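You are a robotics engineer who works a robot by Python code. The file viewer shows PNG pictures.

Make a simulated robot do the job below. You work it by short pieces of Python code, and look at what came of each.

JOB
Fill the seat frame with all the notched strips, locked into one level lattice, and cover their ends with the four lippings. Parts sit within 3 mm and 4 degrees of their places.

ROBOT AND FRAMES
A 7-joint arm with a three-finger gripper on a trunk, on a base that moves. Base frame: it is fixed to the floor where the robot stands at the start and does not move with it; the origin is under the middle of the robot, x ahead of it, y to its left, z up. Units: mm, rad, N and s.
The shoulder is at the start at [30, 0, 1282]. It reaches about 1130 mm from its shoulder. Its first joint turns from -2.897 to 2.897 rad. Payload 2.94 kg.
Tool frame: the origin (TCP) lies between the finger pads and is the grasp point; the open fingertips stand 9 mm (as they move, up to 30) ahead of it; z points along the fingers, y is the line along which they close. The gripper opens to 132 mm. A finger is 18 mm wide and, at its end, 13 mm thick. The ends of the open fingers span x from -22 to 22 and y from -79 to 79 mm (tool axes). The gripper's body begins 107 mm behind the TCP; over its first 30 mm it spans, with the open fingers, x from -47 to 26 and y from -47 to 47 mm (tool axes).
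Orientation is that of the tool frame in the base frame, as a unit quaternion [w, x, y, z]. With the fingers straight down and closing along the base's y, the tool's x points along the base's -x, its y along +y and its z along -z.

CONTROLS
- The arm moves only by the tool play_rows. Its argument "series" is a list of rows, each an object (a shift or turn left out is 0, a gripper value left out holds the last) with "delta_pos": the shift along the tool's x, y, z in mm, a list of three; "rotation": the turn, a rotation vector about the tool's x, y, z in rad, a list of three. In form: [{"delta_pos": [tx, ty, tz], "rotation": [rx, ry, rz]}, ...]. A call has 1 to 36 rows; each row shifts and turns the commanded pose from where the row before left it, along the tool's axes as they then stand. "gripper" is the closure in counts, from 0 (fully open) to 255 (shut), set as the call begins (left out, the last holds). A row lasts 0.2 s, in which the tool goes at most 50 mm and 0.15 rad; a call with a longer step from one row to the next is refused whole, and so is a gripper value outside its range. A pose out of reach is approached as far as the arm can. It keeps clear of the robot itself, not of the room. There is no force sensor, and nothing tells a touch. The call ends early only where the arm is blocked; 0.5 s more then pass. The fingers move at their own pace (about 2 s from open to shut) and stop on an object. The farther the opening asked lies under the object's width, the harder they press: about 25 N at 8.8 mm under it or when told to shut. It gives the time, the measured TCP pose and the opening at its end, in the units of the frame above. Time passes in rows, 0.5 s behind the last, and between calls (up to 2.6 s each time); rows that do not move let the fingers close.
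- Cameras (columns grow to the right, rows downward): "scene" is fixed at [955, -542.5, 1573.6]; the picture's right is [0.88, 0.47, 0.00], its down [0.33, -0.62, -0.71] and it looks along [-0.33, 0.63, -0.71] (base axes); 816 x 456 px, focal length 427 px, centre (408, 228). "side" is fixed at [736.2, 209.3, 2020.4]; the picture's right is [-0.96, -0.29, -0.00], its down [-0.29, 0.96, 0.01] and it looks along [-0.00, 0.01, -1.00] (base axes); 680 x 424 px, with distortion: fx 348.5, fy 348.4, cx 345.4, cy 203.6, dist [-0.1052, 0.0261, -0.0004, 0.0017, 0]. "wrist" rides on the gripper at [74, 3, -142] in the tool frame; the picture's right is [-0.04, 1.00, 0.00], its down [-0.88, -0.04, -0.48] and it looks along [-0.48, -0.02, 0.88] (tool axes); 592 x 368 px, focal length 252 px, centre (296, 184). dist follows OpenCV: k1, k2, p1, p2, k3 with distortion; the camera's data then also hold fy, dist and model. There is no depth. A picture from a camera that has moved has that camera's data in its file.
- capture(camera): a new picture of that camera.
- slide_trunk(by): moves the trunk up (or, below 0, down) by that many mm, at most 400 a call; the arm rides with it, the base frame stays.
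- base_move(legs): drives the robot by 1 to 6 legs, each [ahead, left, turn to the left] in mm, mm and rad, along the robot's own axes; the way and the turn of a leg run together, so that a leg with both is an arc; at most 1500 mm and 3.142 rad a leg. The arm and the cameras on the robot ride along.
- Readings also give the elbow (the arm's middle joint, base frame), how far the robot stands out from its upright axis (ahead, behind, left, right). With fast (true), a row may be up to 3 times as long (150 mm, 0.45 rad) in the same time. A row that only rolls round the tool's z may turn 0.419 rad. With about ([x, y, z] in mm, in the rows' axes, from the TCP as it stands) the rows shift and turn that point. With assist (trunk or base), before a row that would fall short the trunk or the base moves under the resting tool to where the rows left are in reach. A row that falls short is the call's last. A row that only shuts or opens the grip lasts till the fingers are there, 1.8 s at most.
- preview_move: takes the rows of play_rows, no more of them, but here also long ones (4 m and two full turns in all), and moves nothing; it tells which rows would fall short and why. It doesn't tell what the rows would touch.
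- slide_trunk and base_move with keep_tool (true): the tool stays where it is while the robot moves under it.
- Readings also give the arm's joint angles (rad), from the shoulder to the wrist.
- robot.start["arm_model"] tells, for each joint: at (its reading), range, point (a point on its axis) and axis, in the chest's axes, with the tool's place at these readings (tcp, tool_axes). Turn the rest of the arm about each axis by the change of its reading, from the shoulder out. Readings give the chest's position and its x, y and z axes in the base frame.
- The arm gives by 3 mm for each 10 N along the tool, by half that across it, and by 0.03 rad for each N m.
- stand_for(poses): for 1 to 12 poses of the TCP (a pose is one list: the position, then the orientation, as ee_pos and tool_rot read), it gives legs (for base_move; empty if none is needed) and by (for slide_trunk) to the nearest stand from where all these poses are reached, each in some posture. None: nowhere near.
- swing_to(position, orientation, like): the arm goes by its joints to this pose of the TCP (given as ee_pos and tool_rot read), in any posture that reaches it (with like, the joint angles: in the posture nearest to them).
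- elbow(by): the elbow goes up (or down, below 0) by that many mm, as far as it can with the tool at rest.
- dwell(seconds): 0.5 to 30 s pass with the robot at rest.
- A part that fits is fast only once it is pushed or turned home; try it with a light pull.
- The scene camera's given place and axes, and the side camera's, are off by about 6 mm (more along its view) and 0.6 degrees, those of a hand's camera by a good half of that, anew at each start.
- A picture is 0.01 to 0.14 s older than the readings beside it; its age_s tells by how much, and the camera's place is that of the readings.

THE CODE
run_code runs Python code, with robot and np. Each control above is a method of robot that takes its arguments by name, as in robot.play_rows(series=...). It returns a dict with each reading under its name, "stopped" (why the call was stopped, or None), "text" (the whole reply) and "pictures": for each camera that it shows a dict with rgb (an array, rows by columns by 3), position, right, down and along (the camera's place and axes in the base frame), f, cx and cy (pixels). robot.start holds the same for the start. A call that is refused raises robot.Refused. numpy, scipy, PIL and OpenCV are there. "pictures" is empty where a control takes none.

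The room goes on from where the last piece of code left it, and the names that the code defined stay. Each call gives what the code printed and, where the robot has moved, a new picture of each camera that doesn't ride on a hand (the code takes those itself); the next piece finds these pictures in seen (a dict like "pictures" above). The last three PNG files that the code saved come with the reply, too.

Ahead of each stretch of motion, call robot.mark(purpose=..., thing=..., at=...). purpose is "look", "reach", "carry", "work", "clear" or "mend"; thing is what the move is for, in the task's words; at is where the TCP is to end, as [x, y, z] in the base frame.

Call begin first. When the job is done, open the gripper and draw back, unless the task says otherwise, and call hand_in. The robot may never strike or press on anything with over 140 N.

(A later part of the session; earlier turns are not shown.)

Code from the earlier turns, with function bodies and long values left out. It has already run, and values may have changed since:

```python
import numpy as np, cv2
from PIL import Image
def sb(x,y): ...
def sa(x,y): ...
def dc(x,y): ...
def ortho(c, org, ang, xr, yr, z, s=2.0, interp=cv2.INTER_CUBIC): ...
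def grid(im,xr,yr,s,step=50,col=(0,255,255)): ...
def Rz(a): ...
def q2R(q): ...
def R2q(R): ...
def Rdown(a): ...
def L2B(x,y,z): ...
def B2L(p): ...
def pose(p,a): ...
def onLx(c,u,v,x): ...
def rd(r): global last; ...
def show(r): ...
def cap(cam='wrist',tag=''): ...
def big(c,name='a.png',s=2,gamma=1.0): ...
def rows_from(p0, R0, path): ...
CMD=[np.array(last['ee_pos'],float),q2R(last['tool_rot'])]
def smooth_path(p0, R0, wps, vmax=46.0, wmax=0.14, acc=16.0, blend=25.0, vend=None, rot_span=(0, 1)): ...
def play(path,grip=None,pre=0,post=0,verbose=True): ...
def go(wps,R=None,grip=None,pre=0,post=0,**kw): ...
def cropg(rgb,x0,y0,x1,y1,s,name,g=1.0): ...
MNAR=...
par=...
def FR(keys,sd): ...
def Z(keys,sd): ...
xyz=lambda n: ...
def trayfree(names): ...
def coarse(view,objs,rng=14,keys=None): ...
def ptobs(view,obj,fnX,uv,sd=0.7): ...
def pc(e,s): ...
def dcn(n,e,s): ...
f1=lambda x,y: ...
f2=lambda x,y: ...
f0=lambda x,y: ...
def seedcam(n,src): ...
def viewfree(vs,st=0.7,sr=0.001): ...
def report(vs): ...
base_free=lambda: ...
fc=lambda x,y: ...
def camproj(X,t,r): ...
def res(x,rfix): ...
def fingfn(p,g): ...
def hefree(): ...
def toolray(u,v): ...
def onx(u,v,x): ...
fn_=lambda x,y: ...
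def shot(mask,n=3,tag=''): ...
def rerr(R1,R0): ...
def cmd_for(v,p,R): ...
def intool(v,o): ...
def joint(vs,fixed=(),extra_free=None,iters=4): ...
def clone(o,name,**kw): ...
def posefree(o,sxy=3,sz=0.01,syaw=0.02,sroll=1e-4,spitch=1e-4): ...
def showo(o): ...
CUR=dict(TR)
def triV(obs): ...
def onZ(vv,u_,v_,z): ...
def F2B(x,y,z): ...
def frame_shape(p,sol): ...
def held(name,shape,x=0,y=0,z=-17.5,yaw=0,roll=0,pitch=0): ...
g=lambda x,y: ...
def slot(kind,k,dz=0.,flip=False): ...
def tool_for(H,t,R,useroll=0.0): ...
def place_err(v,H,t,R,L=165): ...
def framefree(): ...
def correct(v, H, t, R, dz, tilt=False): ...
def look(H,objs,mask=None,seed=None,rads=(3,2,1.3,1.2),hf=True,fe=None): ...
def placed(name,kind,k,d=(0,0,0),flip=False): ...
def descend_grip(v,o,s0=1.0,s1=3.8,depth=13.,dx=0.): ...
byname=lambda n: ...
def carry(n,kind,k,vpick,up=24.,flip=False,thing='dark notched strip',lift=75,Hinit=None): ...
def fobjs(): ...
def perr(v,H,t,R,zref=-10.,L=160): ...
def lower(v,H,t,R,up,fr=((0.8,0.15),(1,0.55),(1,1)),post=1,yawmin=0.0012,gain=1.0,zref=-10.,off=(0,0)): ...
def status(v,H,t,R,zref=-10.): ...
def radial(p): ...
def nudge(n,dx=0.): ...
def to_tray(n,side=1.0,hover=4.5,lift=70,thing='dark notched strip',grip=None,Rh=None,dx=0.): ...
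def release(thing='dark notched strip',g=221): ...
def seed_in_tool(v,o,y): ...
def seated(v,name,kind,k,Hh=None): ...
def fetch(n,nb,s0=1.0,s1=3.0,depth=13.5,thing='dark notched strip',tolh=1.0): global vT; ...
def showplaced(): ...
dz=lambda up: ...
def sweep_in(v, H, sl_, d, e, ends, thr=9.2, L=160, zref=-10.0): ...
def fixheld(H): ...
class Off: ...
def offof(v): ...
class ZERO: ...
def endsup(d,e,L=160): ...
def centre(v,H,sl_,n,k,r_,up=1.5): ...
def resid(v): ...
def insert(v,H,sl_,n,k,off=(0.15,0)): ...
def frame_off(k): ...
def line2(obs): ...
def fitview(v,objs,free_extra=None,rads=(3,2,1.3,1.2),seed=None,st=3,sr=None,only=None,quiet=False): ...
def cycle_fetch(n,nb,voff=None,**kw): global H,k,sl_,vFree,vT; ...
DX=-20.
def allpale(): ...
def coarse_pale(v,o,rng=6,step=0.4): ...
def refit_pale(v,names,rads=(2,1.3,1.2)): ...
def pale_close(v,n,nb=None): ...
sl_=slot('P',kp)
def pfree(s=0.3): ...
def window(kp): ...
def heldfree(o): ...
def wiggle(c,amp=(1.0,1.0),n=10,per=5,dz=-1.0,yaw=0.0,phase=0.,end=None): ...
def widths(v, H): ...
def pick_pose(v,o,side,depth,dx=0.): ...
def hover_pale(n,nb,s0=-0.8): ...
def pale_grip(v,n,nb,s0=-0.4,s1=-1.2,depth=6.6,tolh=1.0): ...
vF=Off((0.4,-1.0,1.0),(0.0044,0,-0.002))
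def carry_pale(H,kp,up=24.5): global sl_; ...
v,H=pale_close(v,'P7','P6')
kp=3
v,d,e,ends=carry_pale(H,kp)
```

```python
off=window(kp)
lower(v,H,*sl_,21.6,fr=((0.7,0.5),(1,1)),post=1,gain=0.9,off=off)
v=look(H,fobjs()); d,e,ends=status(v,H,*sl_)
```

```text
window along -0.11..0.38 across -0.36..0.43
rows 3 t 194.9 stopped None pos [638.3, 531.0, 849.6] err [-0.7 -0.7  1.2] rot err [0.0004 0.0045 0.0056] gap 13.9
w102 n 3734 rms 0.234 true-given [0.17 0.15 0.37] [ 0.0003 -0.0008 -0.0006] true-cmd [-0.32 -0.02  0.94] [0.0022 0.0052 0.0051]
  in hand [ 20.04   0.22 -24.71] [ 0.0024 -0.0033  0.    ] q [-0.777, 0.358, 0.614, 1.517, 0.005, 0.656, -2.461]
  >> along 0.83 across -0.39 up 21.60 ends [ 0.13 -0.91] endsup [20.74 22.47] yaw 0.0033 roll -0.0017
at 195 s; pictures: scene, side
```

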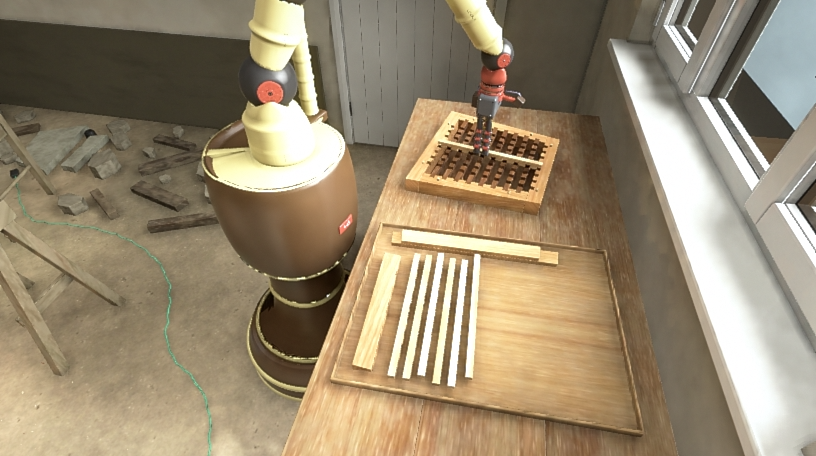

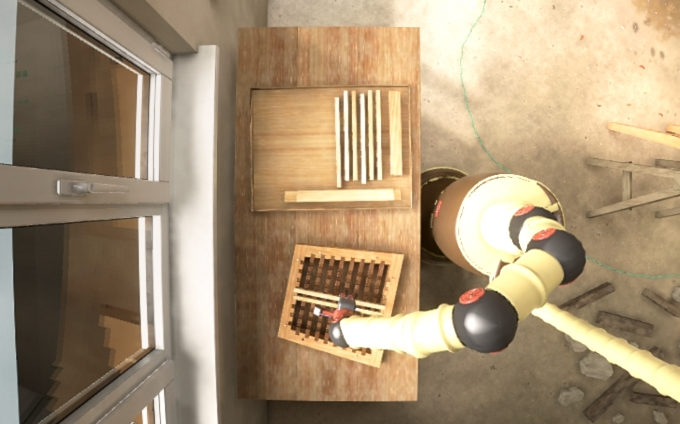

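```python
lower(v,H,*sl_,12.2,fr=((0.8,0.2),(1,0.6),(1,1)),post=1,gain=0.7,off=off)
v=look(H,fobjs()); d,e,ends=status(v,H,*sl_)
```

```text
rows 4 t 195.8 stopped None pos [637.4, 531.1, 837.2] err [-1.1 -0.8 -1.8] rot err [ 0.0045  0.0006 -0.0011] gap 13.9
w103 n 3571 rms 0.234 true-given [0.03 0.16 0.4 ] [ 0.0008 -0.0004 -0.0002] true-cmd [-0.76 -0.97 -0.02] [ 0.0054 -0.001  -0.0007]
  in hand [ 20.04   0.2  -24.71] [ 0.0025 -0.0034  0.    ] q [-0.777, 0.367, 0.625, 1.517, 0.002, 0.63, -2.447]
  >> along 0.04 across -1.11 up 11.36 ends [-2.   -0.21] endsup [11.53 11.19] yaw -0.0056 roll 0.0009
at 196 s; pictures: scene, side
```

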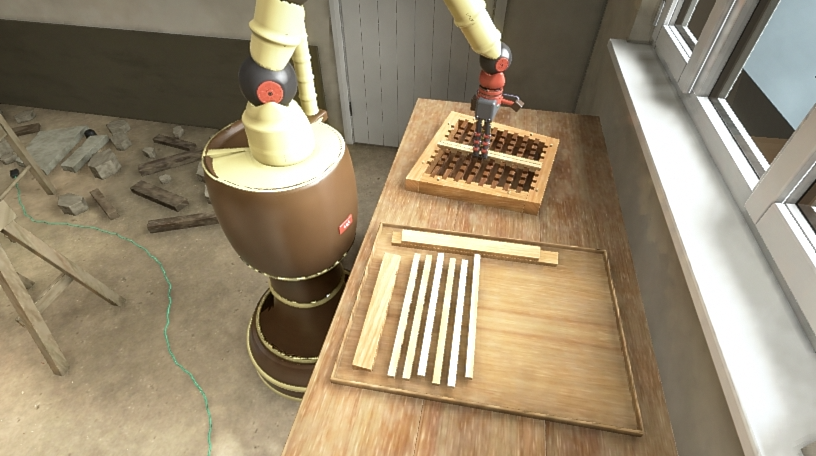

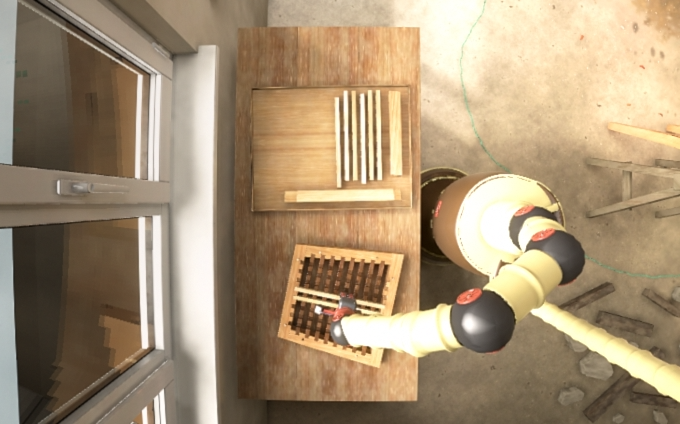

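```python
def lower2(v,H,sl_,up,off=(0,0),gain=0.8,gy=0.8,fr=((0.8,0.1),(1,0.3),(1,0.65),(1,1)),post=1,yawmin=0.0015):
    t,R=sl_; d,e,ends=perr(v,H,t,R); dp=R@np.array([gain*(off[0]-d[0]),gain*(off[1]-d[1]),up-d[2]])
    R_=Rz(-gy*e[2])@v.cmd[1] if abs(e[2])>yawmin else v.cmd[1]; p0=v.cmd[0]
    return play([(p0+dp*np.array([a,a,b]),R_) for a,b in fr],post=post)
lower2(v,H,sl_,7.8,off=off,gain=0.85,gy=0.85)
v=look(H,fobjs()); d,e,ends=status(v,H,*sl_)
```

```text
rows 5 t 196.9 stopped None pos [636.4, 532.2, 836.2] err [-2.1 -0.7  0.7] rot err [ 0.0006 -0.0015  0.0042] gap 13.9
w104 n 3698 rms 0.256 true-given [1.32 0.34 0.38] [ 0.0017 -0.002  -0.0011] true-cmd [-0.68 -0.64  1.26] [ 0.0042 -0.0008  0.0027]
  in hand [ 20.04   0.22 -24.71] [ 0.0023 -0.0034  0.    ] q [-0.78, 0.374, 0.625, 1.511, -0.002, 0.632, -2.45]
  >> along 0.22 across 0.32 up 9.08 ends [ 0.7  -0.05] endsup [9.2  8.96] yaw 0.0023 roll -0.0003
at 197 s; pictures: scene, side
```

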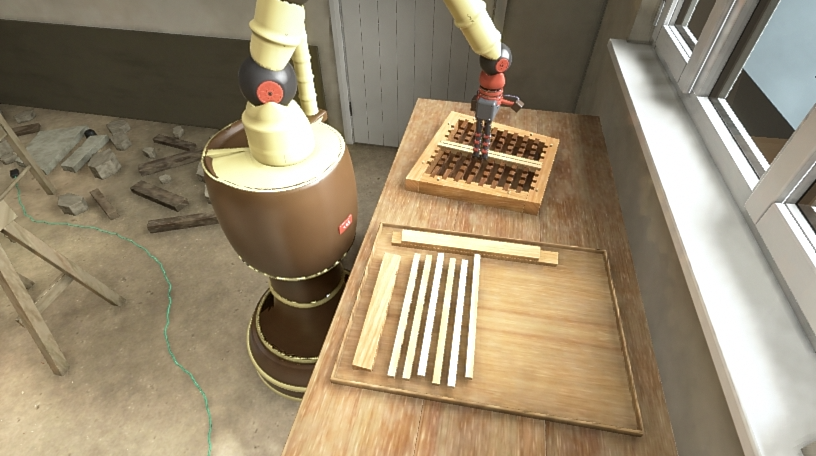

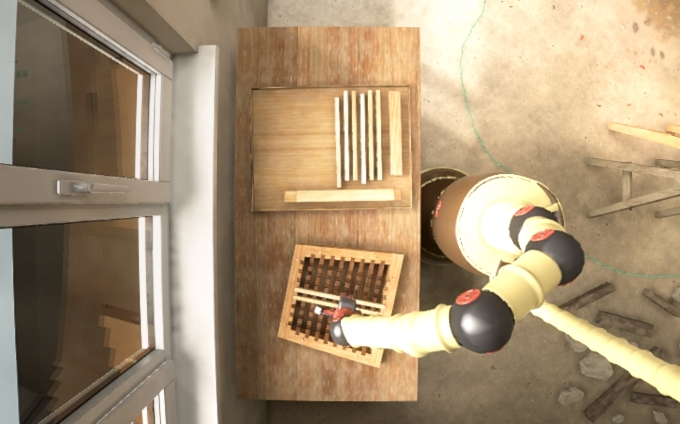

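```python
wiggle((0,-0.2),amp=(0.7,0.8),n=4,per=4,dz=-2.4)
v=look(H,fobjs()); d,e,ends=status(v,H,*sl_)
```

```text
rows 6 t 198.2 stopped None pos [636.7, 532.1, 833.7] err [-1.8 -0.6  0.6] rot err [ 0.0028 -0.0054  0.0022] gap 13.9
w105 n 3708 rms 0.259 true-given [ 0.49  0.64 -0.23] [ 0.0003 -0.     -0.0005] true-cmd [-1.16 -0.96  1.19] [ 0.005  -0.0049  0.0022]
  in hand [ 20.04   0.26 -24.71] [ 0.0016 -0.0034  0.    ] q [-0.78, 0.375, 0.628, 1.513, -0.003, 0.621, -2.449]
  >> along -0.15 across -0.10 up 6.69 ends [ 0.08 -0.28] endsup [7.48 5.9 ] yaw 0.0011 roll 0.0001
at 198 s; pictures: scene, side
```

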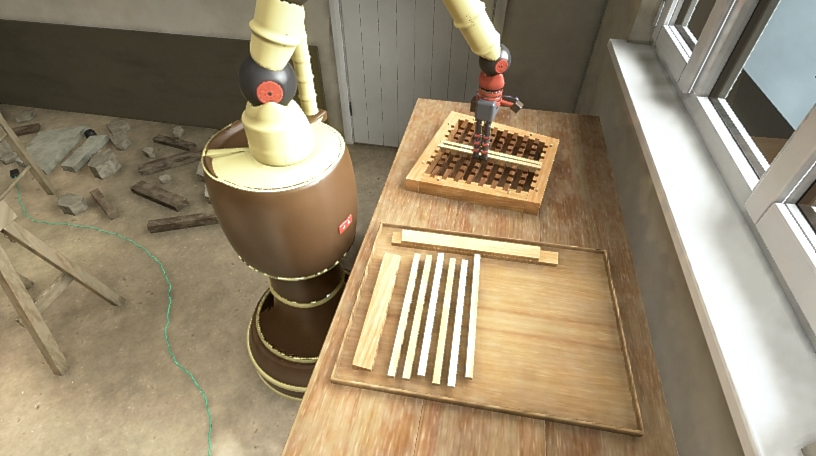

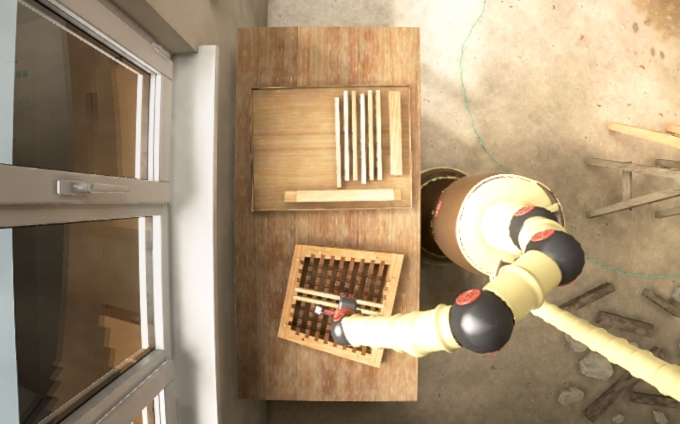

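```python
def check_pale(v,name,kp,Hh=None):
    o=placed(name,'P',kp); n=o.name; par[n+'.z']=-0.1
    fitview(v,fobjs(),{**FR([n+'.x',n+'.y'],0.7),n+'.yaw':(0.,0.002),n+'.z':(-0.1,3.),n+'.pitch':(0,0.01)},rads=(2,1.5,1.2))
    print('  placed',name,[round(par[n+'.'+a],4) for a in ('x','z','yaw','pitch')],'across %.2f'%(par[n+'.y']-K8[kp]*par['dp']))
    return o
release('pale notched strip')
v=look(None,fobjs(),MNAR,rads=(3,2))
o=check_pale(v,'P7',kp)
overlay(par,v,fobjs(),'a.png',s=2); cropg(v.img,230,180,370,310,7,'b.png',g=2.0)
```

```text
rows 1 t 199.3 stopped None pos [638.1, 530.7, 834.8] err [-0.4 -2.   1.7] rot err [-0.0016  0.0044  0.0042] gap 17.4
w106 n 3541 rms 0.262 true-given [1.34 0.46 0.62] [ 0.0009 -0.0011 -0.0007] true-cmd [-0.32 -1.26  1.65] [0.0018 0.0034 0.0032]
w106 n 3593 rms 0.252 true-given [1.34 0.47 0.62] [ 0.0009 -0.0011 -0.0008] true-cmd [-0.32 -1.25  1.65] [0.0018 0.0033 0.0031]
  placed P7 [-0.0225, 1.3672, 0.0004, -0.0006] across 0.18
at 199 s; pictures: scene, side, a.png, b.png
```

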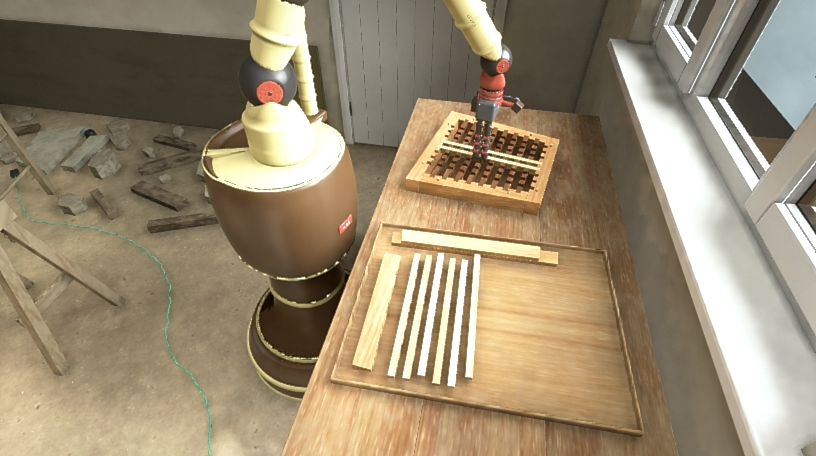

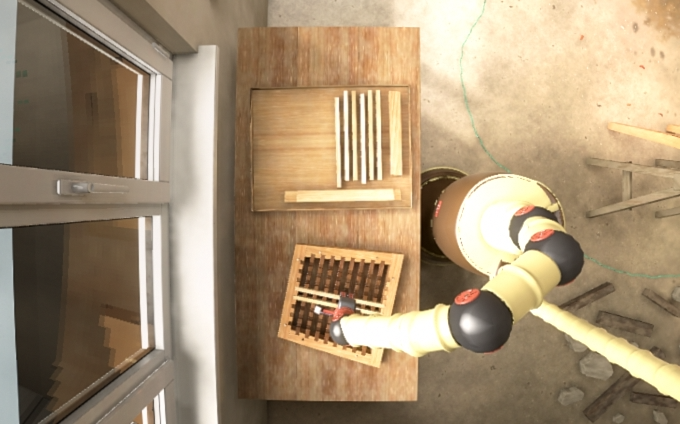

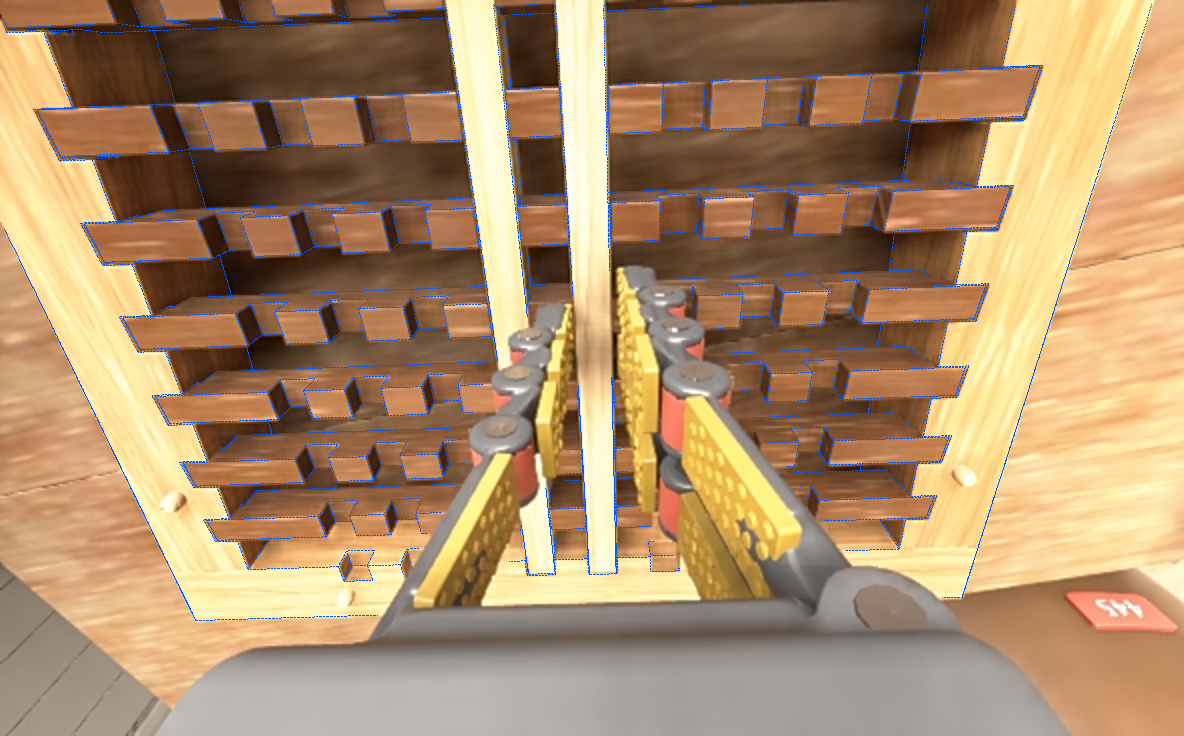

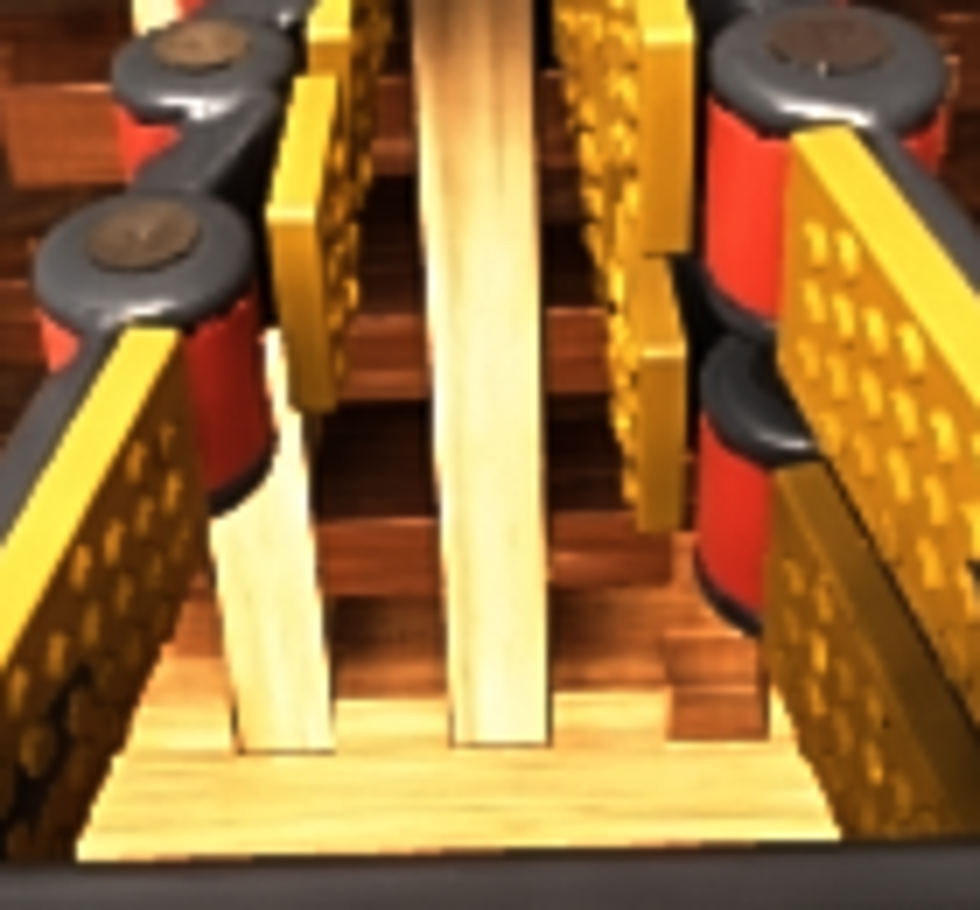

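```python
par['inP7.z']=-0.1; par['inP7.pitch']=0
v=hover_pale('P6','P5',s0=-0.4)
cropg(robot.capture(camera='scene')['pictures']['scene']['rgb'],400,105,570,215,7,'b.png')
```

```text
rows 20 t 203.8 stopped None pos [820.9, 29.4, 816.3] err [ 0.9 -0.5 -2.1] rot err [ 0.0024  0.0045 -0.0017] gap 17.4
w107 n 2046 rms 0.143 true-given [-0.33 -0.3   0.29] [ 0.0005 -0.0013 -0.0023] true-cmd [ 0.54 -1.32 -0.32] [ 0.004  -0.0017 -0.0022]
w107 n 2043 rms 0.140 true-given [-0.3  -0.26  0.49] [ 0.0004 -0.0022 -0.002 ] true-cmd [ 0.56 -1.28 -0.12] [ 0.0039 -0.0027 -0.0019]
  hover [ 18.62  -0.59 -33.82] [ 0.0004 -0.0033  0.0006]
  gap to neighbour 16.9
at 204 s; pictures: scene, side, b.png
```

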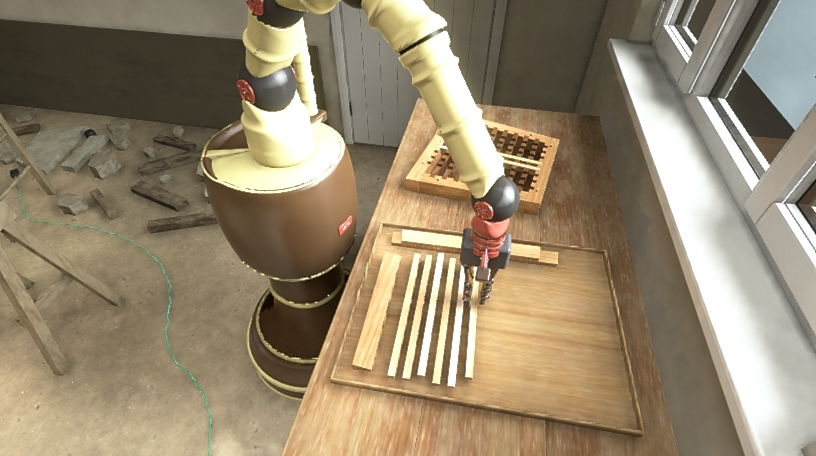

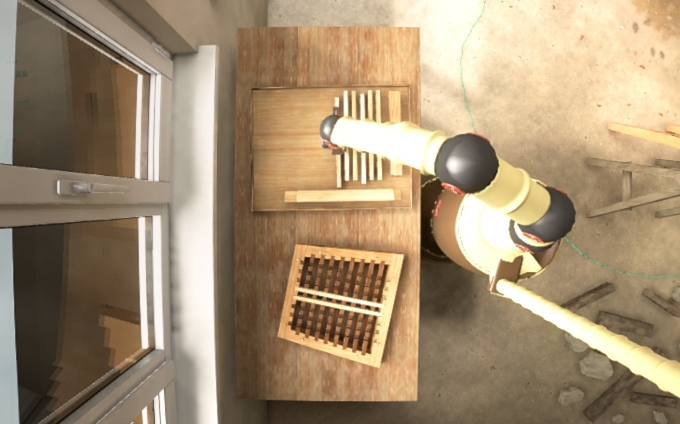

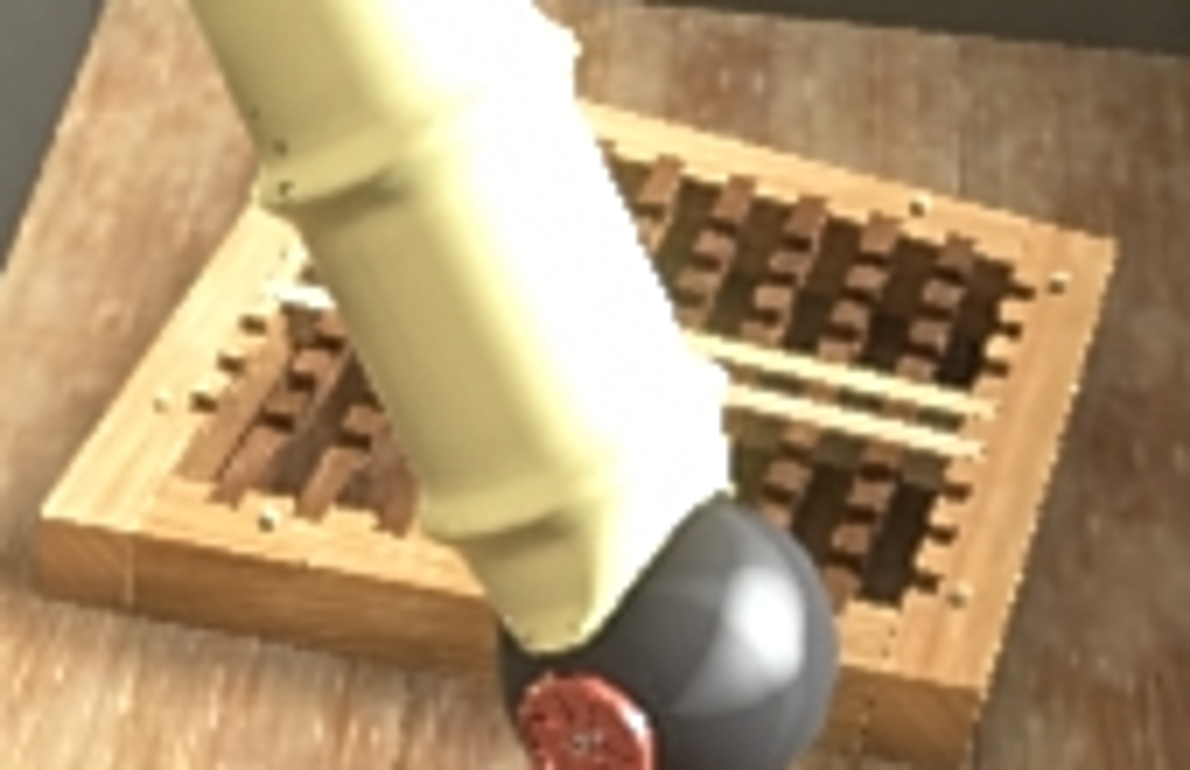

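```python
v,a,e=pale_grip(v,'P6','P5')
assert a[2]>-26.5 and abs(a[1])<1.8
v,H=pale_close(v,'P6','P5'); CUR.pop('P6'); kp=5
vF=Off((-0.5,-0.3,0.9),(0.0035,0.002,0.0015))
v,d,e,ends=carry_pale(H,kp)
overlay(par,v,fobjs()+[H],'a.png',s=2)
```

```text
rows 3 t 204.7 stopped None pos [818.7, 30.6, 807.1] err [-1.3 -0.9 -2.1] rot err [ 0.004   0.0034 -0.0017] gap 17.4
w108 n 2151 rms 0.138 true-given [-1.44  0.68 -0.23] [ 0.0008 -0.0025 -0.0001] true-cmd [-0.72 -1.12 -0.24] [ 0.0041 -0.0014 -0.002 ]
w108 n 2155 rms 0.137 true-given [-1.43  0.64 -0.19] [ 0.0012 -0.0027 -0.0003] true-cmd [-0.71 -1.16 -0.2 ] [ 0.0044 -0.0015 -0.0022]
  astride [ 2.080e+01  2.000e-02 -2.453e+01] [ 0.0004 -0.0041  0.0015]
rows 1 t 205.7 stopped None pos [818.7, 30.2, 807.5] err [-1.3 -1.3 -1.7] rot err [ 0.004   0.0034 -0.0045] gap 14.2
w109 n 2224 rms 0.139 true-given [-1.29  0.53 -0.25] [ 0.0011 -0.0029 -0.0003] true-cmd [-0.57 -1.67  0.16] [ 0.0044 -0.001  -0.0023]
  gripped [ 20.29   0.24 -24.89] [ 0.0008 -0.0042  0.002 ]
rows 22 t 210.9 stopped None pos [629.9, 596.3, 849.7] err [-1.8  0.4 -1.8] rot err [-0.0044  0.0034  0.0017] gap 14.2
w110 n 3354 rms 0.228 true-given [ 0.61 -0.66  0.36] [-0.0006  0.0011 -0.0016] true-cmd [-1.44  0.4  -0.28] [-0.0009  0.0029  0.0005]
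  in hand [ 20.29   0.16 -24.89] [ 0.0016 -0.0043 -0.    ] q [-0.862, 0.445, 0.571, 1.408, 0.0, 0.721, -2.368]
  >> along -0.91 across 0.54 up 23.29 ends [0.52 0.56] endsup [23.08 23.51] yaw -0.0001 roll -0.0043
at 211 s; pictures: scene, side, a.png
```

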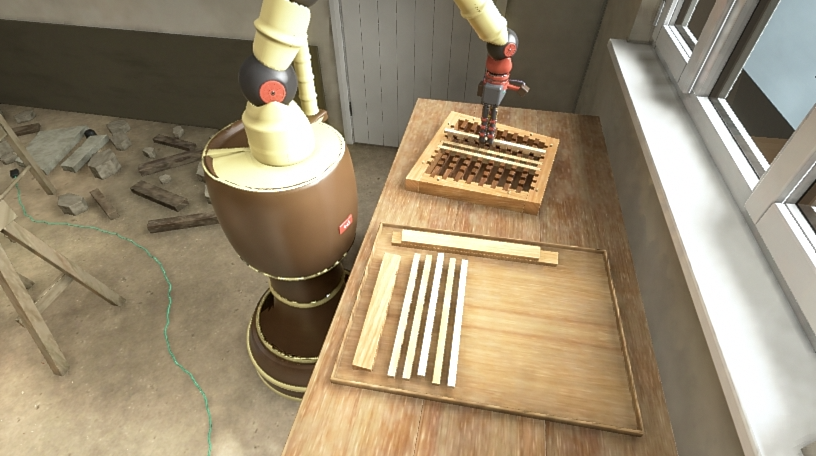

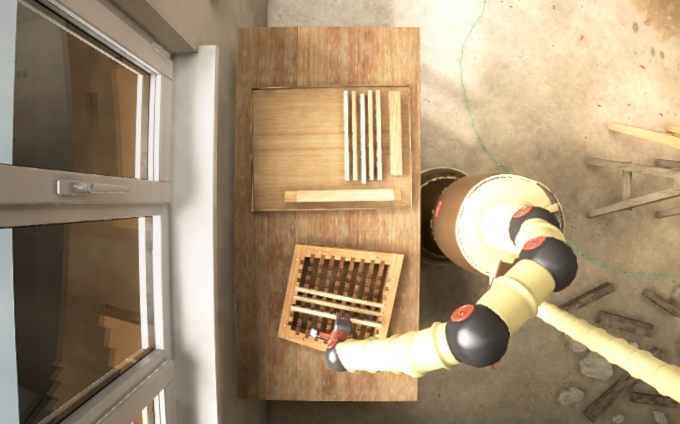

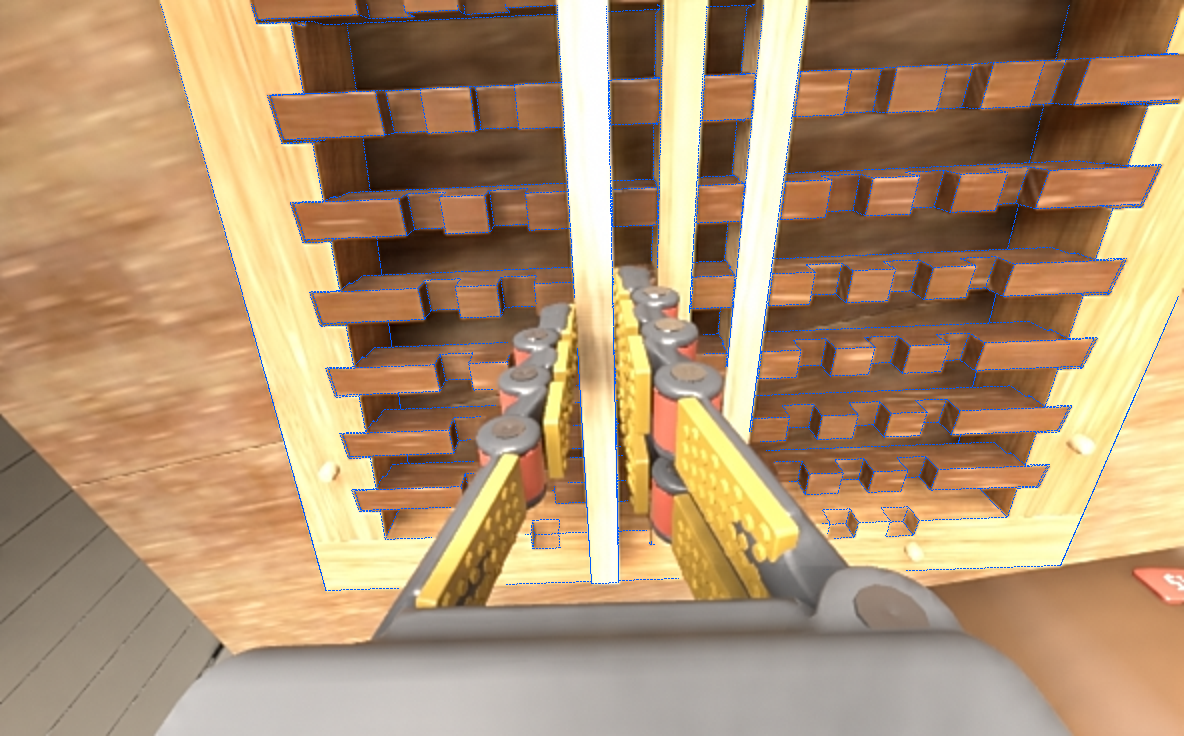

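```python
off=window(kp)
lower2(v,H,sl_,12.0,off=off,gain=0.7,fr=((0.9,0.15),(1,0.55),(1,1)))
v=look(H,fobjs()); d,e,ends=status(v,H,*sl_)
if d[2]<13.5 and np.abs(ends).max()<1.6 and abs(d[0])<1.3:
    lower2(v,H,sl_,7.0,off=off,gain=0.7,gy=0.7,fr=((0.9,0.15),(1,0.55),(1,1)))
    v=look(H,fobjs()); d,e,ends=status(v,H,*sl_)
```

```text
window along -0.08..0.36 across -0.36..0.43
rows 4 t 211.9 stopped None pos [630.5, 593.1, 838.7] err [-1.9 -2.5 -1.5] rot err [-0.0045  0.0054 -0.0003] gap 14.2
w111 n 3460 rms 0.248 true-given [0.21 0.2  0.35] [ 0.0005 -0.0009 -0.0004] true-cmd [-0.87 -1.97  0.5 ] [-0.0019  0.0033  0.0004]
  in hand [ 20.29   0.17 -24.89] [ 0.0018 -0.0043  0.    ] q [-0.857, 0.461, 0.576, 1.401, 0.0, 0.707, -2.372]
  >> along 0.14 across -2.25 up 12.77 ends [-2.26 -2.23] endsup [12.48 13.06] yaw -0.0001 roll -0.0053
at 212 s; pictures: scene, side
```

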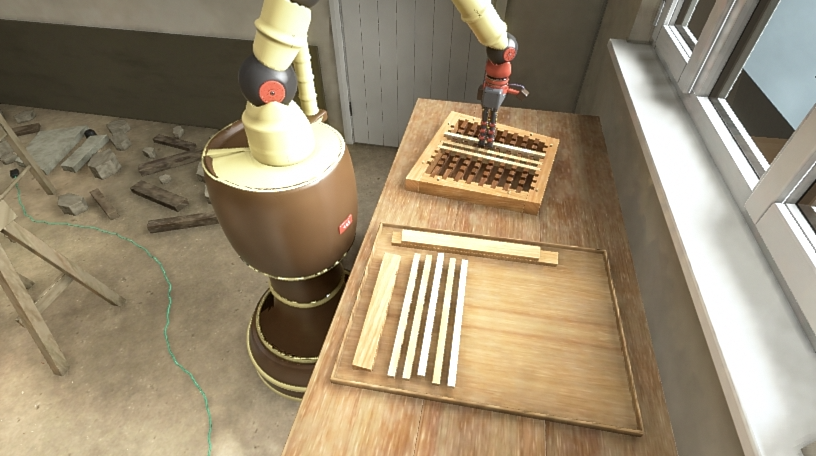

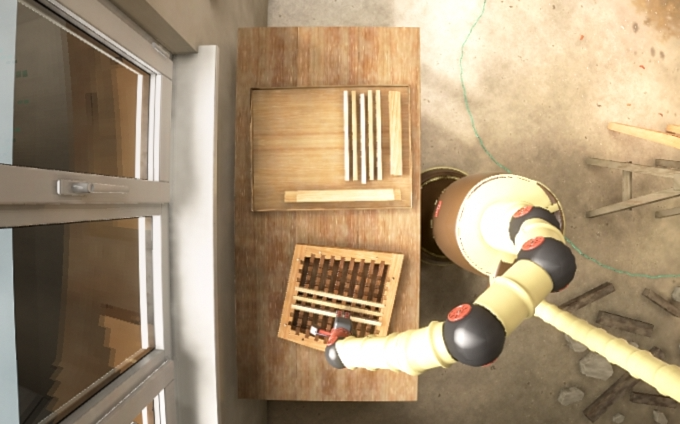

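```python
lower2(v,H,sl_,7.6,off=off,gain=0.75,fr=((0.7,0.15),(1,0.45),(1,0.75),(1,1)))
v=look(H,fobjs()); d,e,ends=status(v,H,*sl_)
```

```text
rows 5 t 212.9 stopped None pos [630.2, 596.2, 835.8] err [-2.1 -1.1  0.8] rot err [-0.0024  0.0035  0.0017] gap 14.2
w112 n 3524 rms 0.241 true-given [-0.2   0.96  0.98] [ 0.0017 -0.0001 -0.0023] true-cmd [-0.77 -1.11  1.98] [-0.0004  0.0026  0.0005]
  in hand [ 20.29   0.17 -24.89] [ 0.0018 -0.0043  0.    ] q [-0.86, 0.471, 0.576, 1.395, -0.002, 0.703, -2.368]
  >> along 0.35 across 0.36 up 9.10 ends [0.36 0.35] endsup [8.95 9.24] yaw 0.0000 roll -0.0038
at 213 s; pictures: scene, side
```

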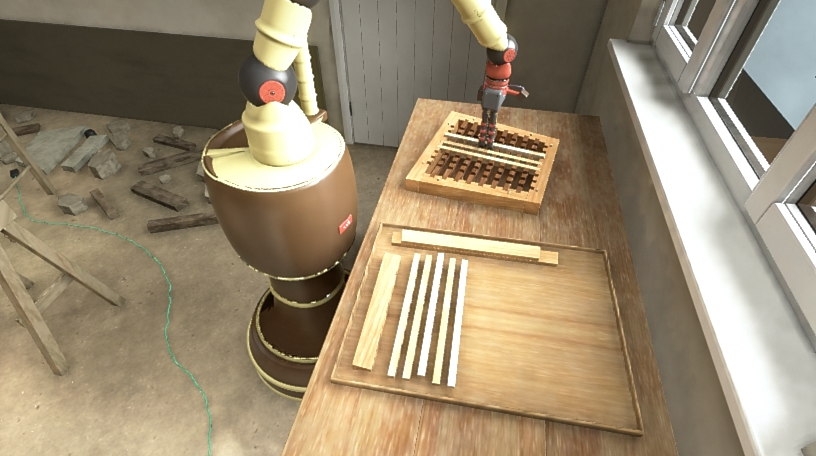

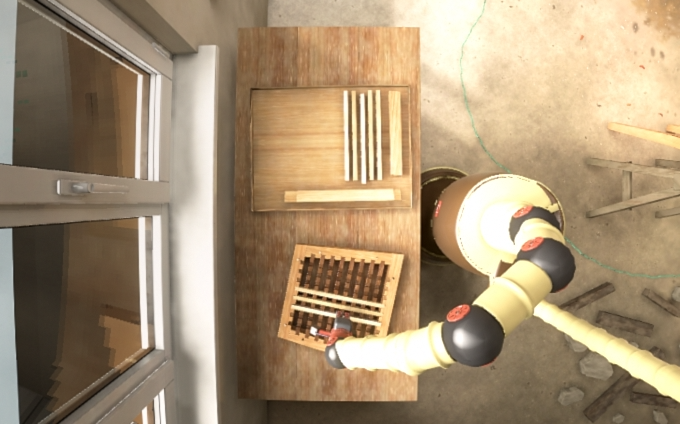

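```python
wiggle((-0.1,-0.25),amp=(0.7,0.8),n=4,per=4,dz=-1.6)
v=look(H,fobjs()); d,e,ends=status(v,H,*sl_)
def finish_pale(name):
    global v
    release('pale notched strip')
    v=look(None,fobjs(),MNAR,rads=(3,2))
    o=check_pale(v,name,kp); par[o.name+'.z']=-0.1; par[o.name+'.pitch']=0
    cropg(v.img,230,180,370,310,6,'b.png',g=2.0)
if endsup(d,e).max()<8.3: finish_pale('P6')
```

```text
rows 6 t 214.2 stopped None pos [630.2, 596.3, 835.7] err [-2.  -0.7  2.3] rot err [-0.0024  0.0035  0.0017] gap 14.2
w113 n 3511 rms 0.241 true-given [-0.28  1.02  1.  ] [ 0.0008 -0.0001 -0.0022] true-cmd [-0.81 -0.79  3.41] [-0.0005  0.0028  0.0009]
  in hand [ 20.29   0.17 -24.89] [ 0.0019 -0.0043  0.    ] q [-0.859, 0.473, 0.576, 1.393, 0.0, 0.703, -2.372]
  >> along 0.25 across 0.44 up 8.92 ends [0.53 0.35] endsup [8.74 9.1 ] yaw 0.0006 roll -0.0039
at 214 s; pictures: scene, side
```

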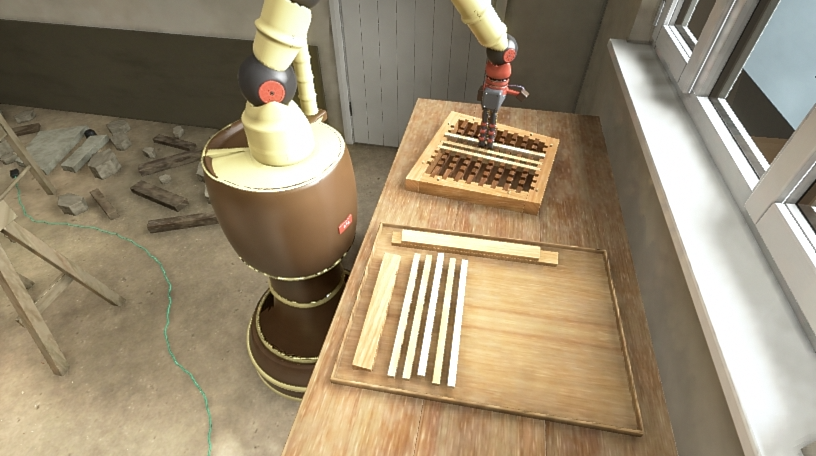

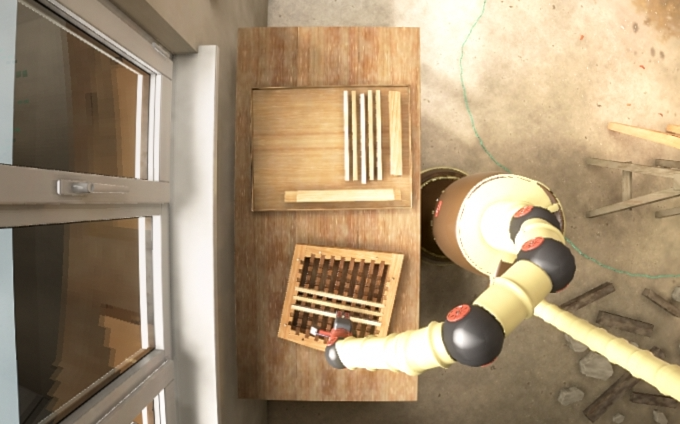

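```python
def slide(mv,dz=(0.3,0.3,0.0,-0.3),fr=(0.5,1.0,1.0,0.6),yaw=0.):
    t_,Rs=sl_; p0,R0=CMD[0].copy(),CMD[1].copy()
    return play([(p0+Rs@[mv[0]*s,mv[1]*s,z],Rz(yaw*s)@R0) for s,z in zip(fr,dz)],post=1)
slide((-0.3,-1.7),dz=(0.4,0.6,0.4,0.2))
v=look(H,fobjs()); d,e,ends=status(v,H,*sl_)
if endsup(d,e).max()<8.3: finish_pale('P6')
```

```text
rows 5 t 215.3 stopped None pos [631.0, 595.9, 833.9] err [-1.1 -0.1  0.3] rot err [-0.0001 -0.0024  0.0017] gap 14.2
w114 n 3511 rms 0.234 true-given [ 0.02 -1.08  0.48] [ 0.0012 -0.001  -0.0008] true-cmd [-0.97 -0.63  1.73] [ 0.0014 -0.0015  0.0006]
  in hand [ 20.29   0.19 -24.89] [ 0.0018 -0.0043  0.    ] q [-0.859, 0.468, 0.581, 1.4, -0.003, 0.693, -2.368]
  >> along 0.08 across -0.35 up 7.53 ends [-0.33 -0.36] endsup [8.06 7.  ] yaw 0.0001 roll -0.0024
rows 1 t 216.4 stopped None pos [631.0, 594.5, 833.7] err [-1.1 -1.5  0.1] rot err [-0.0001 -0.0024 -0.0003] gap 17.1
w115 n 3390 rms 0.246 true-given [ 0.03 -0.23  0.63] [ 0.0002  0.0003 -0.0003] true-cmd [-0.18 -1.19  1.14] [ 0.0008 -0.0007  0.0005]
w115 n 3456 rms 0.238 true-given [ 0.03 -0.23  0.62] [ 0.0001  0.0003 -0.0004] true-cmd [-0.18 -1.18  1.13] [ 0.0007 -0.0007  0.0005]
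  placed P6 [0.1917, 1.2268, 0.0015, -0.009] across -0.07
at 216 s; pictures: scene, side, b.png
```

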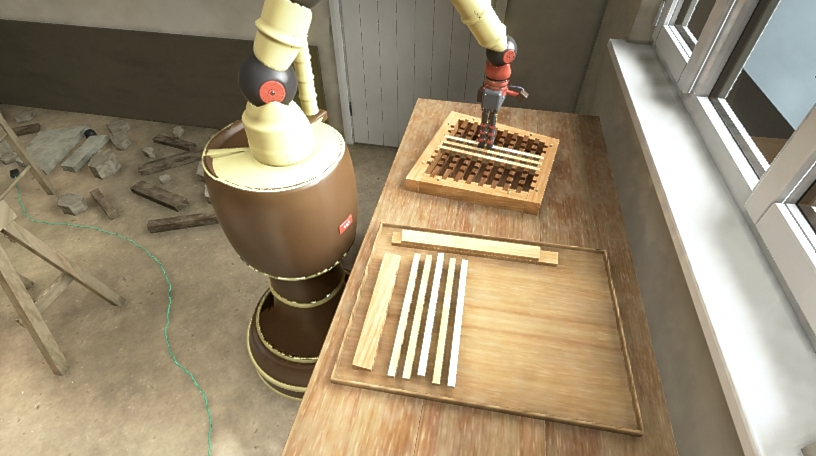

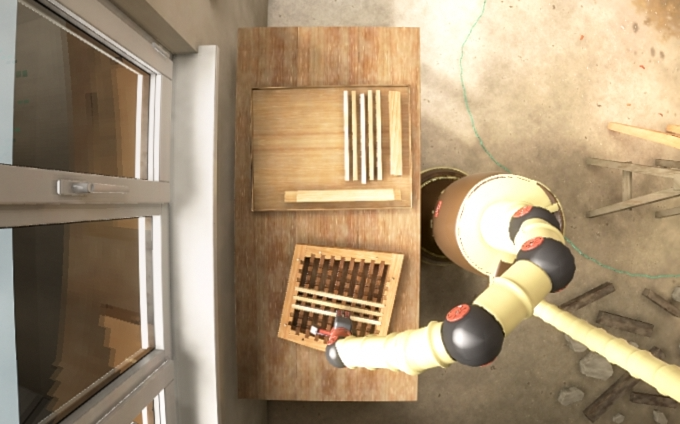

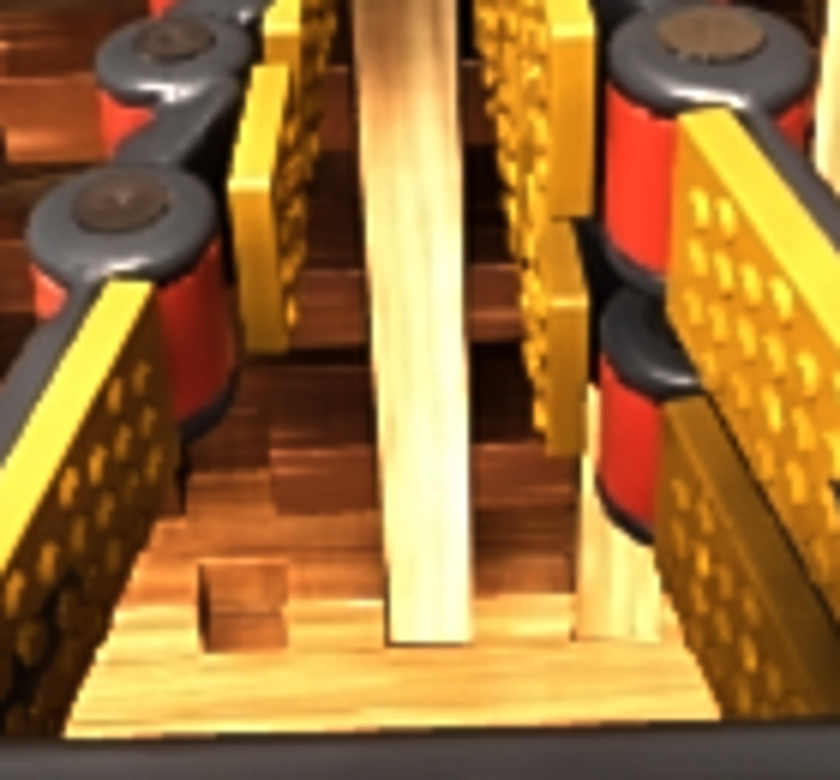

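```python
def scene_avg(n=6,cam='scene'):
    return np.mean([robot.capture(camera=cam)['pictures'][cam]['rgb'] for _ in range(n)],0)
S=scene_avg(); cropg(S,425,115,565,185,9,'a.png',g=1.3)
cropg(v.img,220,0,420,140,6,'b.png',g=1.5)
```

```text
at 216 s; pictures: a.png, b.png
```

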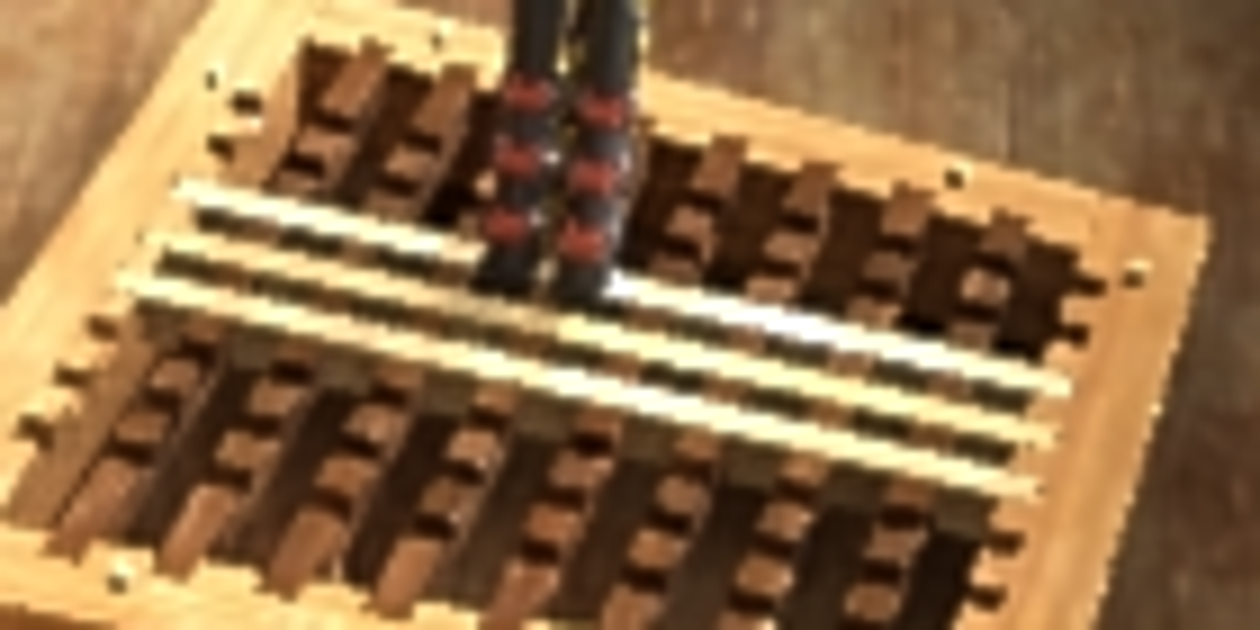

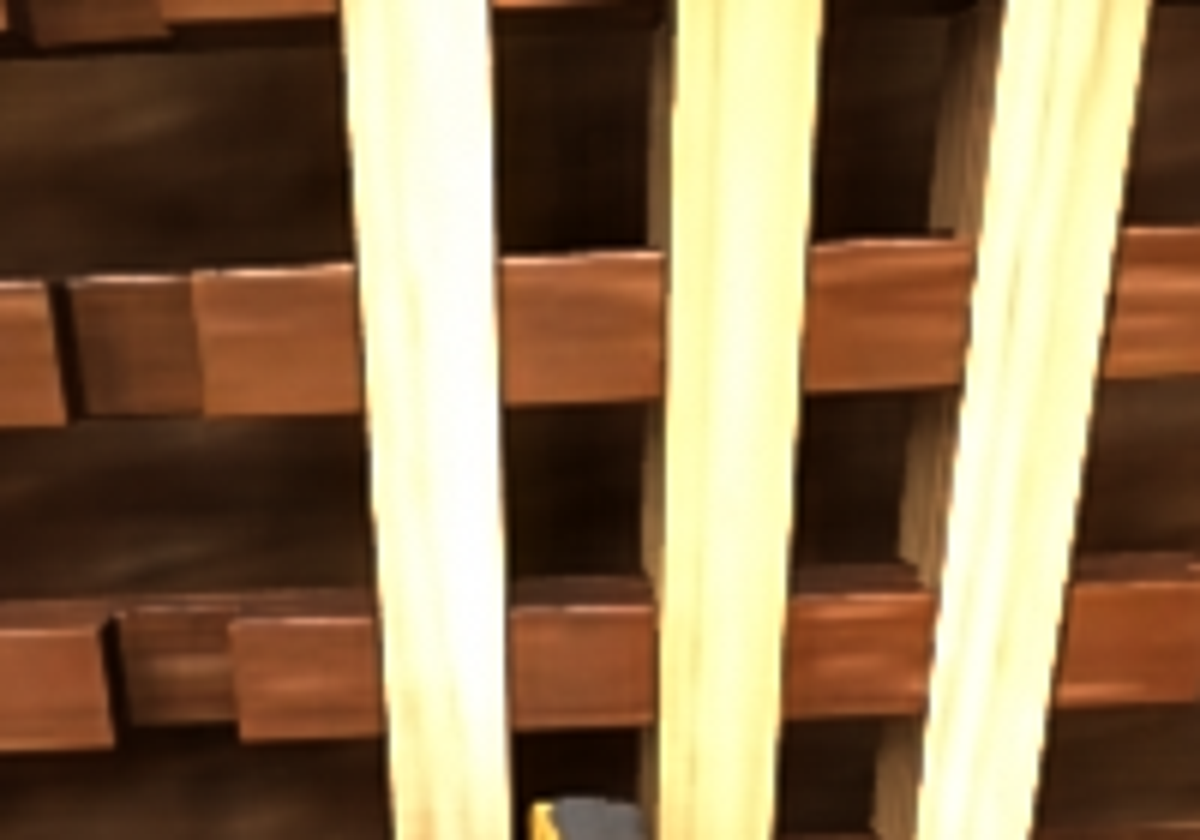

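```python
v=hover_pale('P5','P4',s0=-0.6)
v,a,e=pale_grip(v,'P5','P4',s0=-0.6,s1=-1.4)
assert a[2]>-26.5 and abs(a[1])<1.9
v,H=pale_close(v,'P5','P4'); CUR.pop('P5'); kp=6
vF=Off((-0.9,-0.4,0.6),(0.001,0.002,0.0008))
v,d,e,ends=carry_pale(H,kp)
overlay(par,v,fobjs()+[H],'a.png',s=2)
```

```text
rows 22 t 221.6 stopped None pos [796.2, -0.7, 818.3] err [-2.4  1.  -0.1] rot err [0.0017 0.0001 0.0032] gap 17.1
w116 n 1535 rms 0.185 true-given [ 0.37 -0.93  1.7 ] [ 0.0004 -0.0013 -0.0007] true-cmd [-1.63  0.07 -0.01] [ 0.0019 -0.0042  0.0024]
w116 n 1531 rms 0.166 true-given [ 0.44 -0.9   2.  ] [ 0.0004 -0.0022 -0.0005] true-cmd [-1.56  0.1   0.29] [ 0.0019 -0.0051  0.0026]
  hover [ 20.58   0.66 -34.28] [-0.0044 -0.0006 -0.0011]
  gap to neighbour 15.0
rows 3 t 222.2 stopped None pos [800.3, -3.8, 816.7] err [ 0.3 -2.  -1.3] rot err [ 0.0005 -0.0015 -0.0024] gap 17.1
w117 n 1547 rms 0.158 true-given [-0.62 -1.03  0.09] [ 0.0006 -0.0021 -0.    ] true-cmd [-0.33 -0.85  0.19] [ 0.0023 -0.0052 -0.002 ]
  hover2 [ 18.75  -1.23 -33.78] [ 0.0046 -0.0009 -0.0012]
rows 3 t 223.3 stopped None pos [799.4, -1.4, 807.7] err [-0.3 -0.9 -1.2] rot err [0.0001 0.0013 0.0018] gap 17.1
w118 n 1664 rms 0.244 true-given [-0.8   0.52 -0.64] [-0.0005  0.0005 -0.0002] true-cmd [-0.07 -0.8  -1.93] [-0.001   0.0008  0.0041]
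w118 n 1637 rms 0.165 true-given [-0.29  0.23  0.56] [ 0.0016 -0.0027 -0.0014] true-cmd [ 0.43 -1.08 -0.73] [ 0.0011 -0.0024  0.0029]
  astride [ 19.58  -1.41 -23.77] [-0.0048 -0.0006  0.0017]
rows 1 t 224.2 stopped None pos [797.5, -0.4, 807.0] err [-2.2  0.1 -1.9] rot err [-0.0015  0.0025  0.0002] gap 14.2
w119 n 1716 rms 0.164 true-given [ 0.31 -0.57  0.77] [ 0.0018 -0.0022 -0.0005] true-cmd [-0.12 -0.75 -0.95] [ 0.0014 -0.0034  0.0031]
  gripped [ 19.88   0.28 -23.55] [ 0.0004 -0.0007  0.0007]
rows 23 t 229.5 stopped None pos [628.3, 629.2, 850.6] err [-0.9  1.4  0.2] rot err [ 0.0032 -0.0006  0.0027] gap 14.2
w120 n 3152 rms 0.238 true-given [-0.93  1.36  0.05] [ 0.0003 -0.0004 -0.0019] true-cmd [-1.29  1.51  1.1 ] [ 0.0022 -0.0004  0.0021]
  in hand [ 19.88   0.21 -23.55] [ 0.0015 -0.0007 -0.    ] q [-0.897, 0.494, 0.546, 1.347, -0.002, 0.747, -2.334]
  >> along -0.12 across 1.93 up 25.05 ends [2.3  1.56] endsup [25.45 24.64] yaw 0.0023 roll 0.0010
at 230 s; pictures: scene, side, a.png
```

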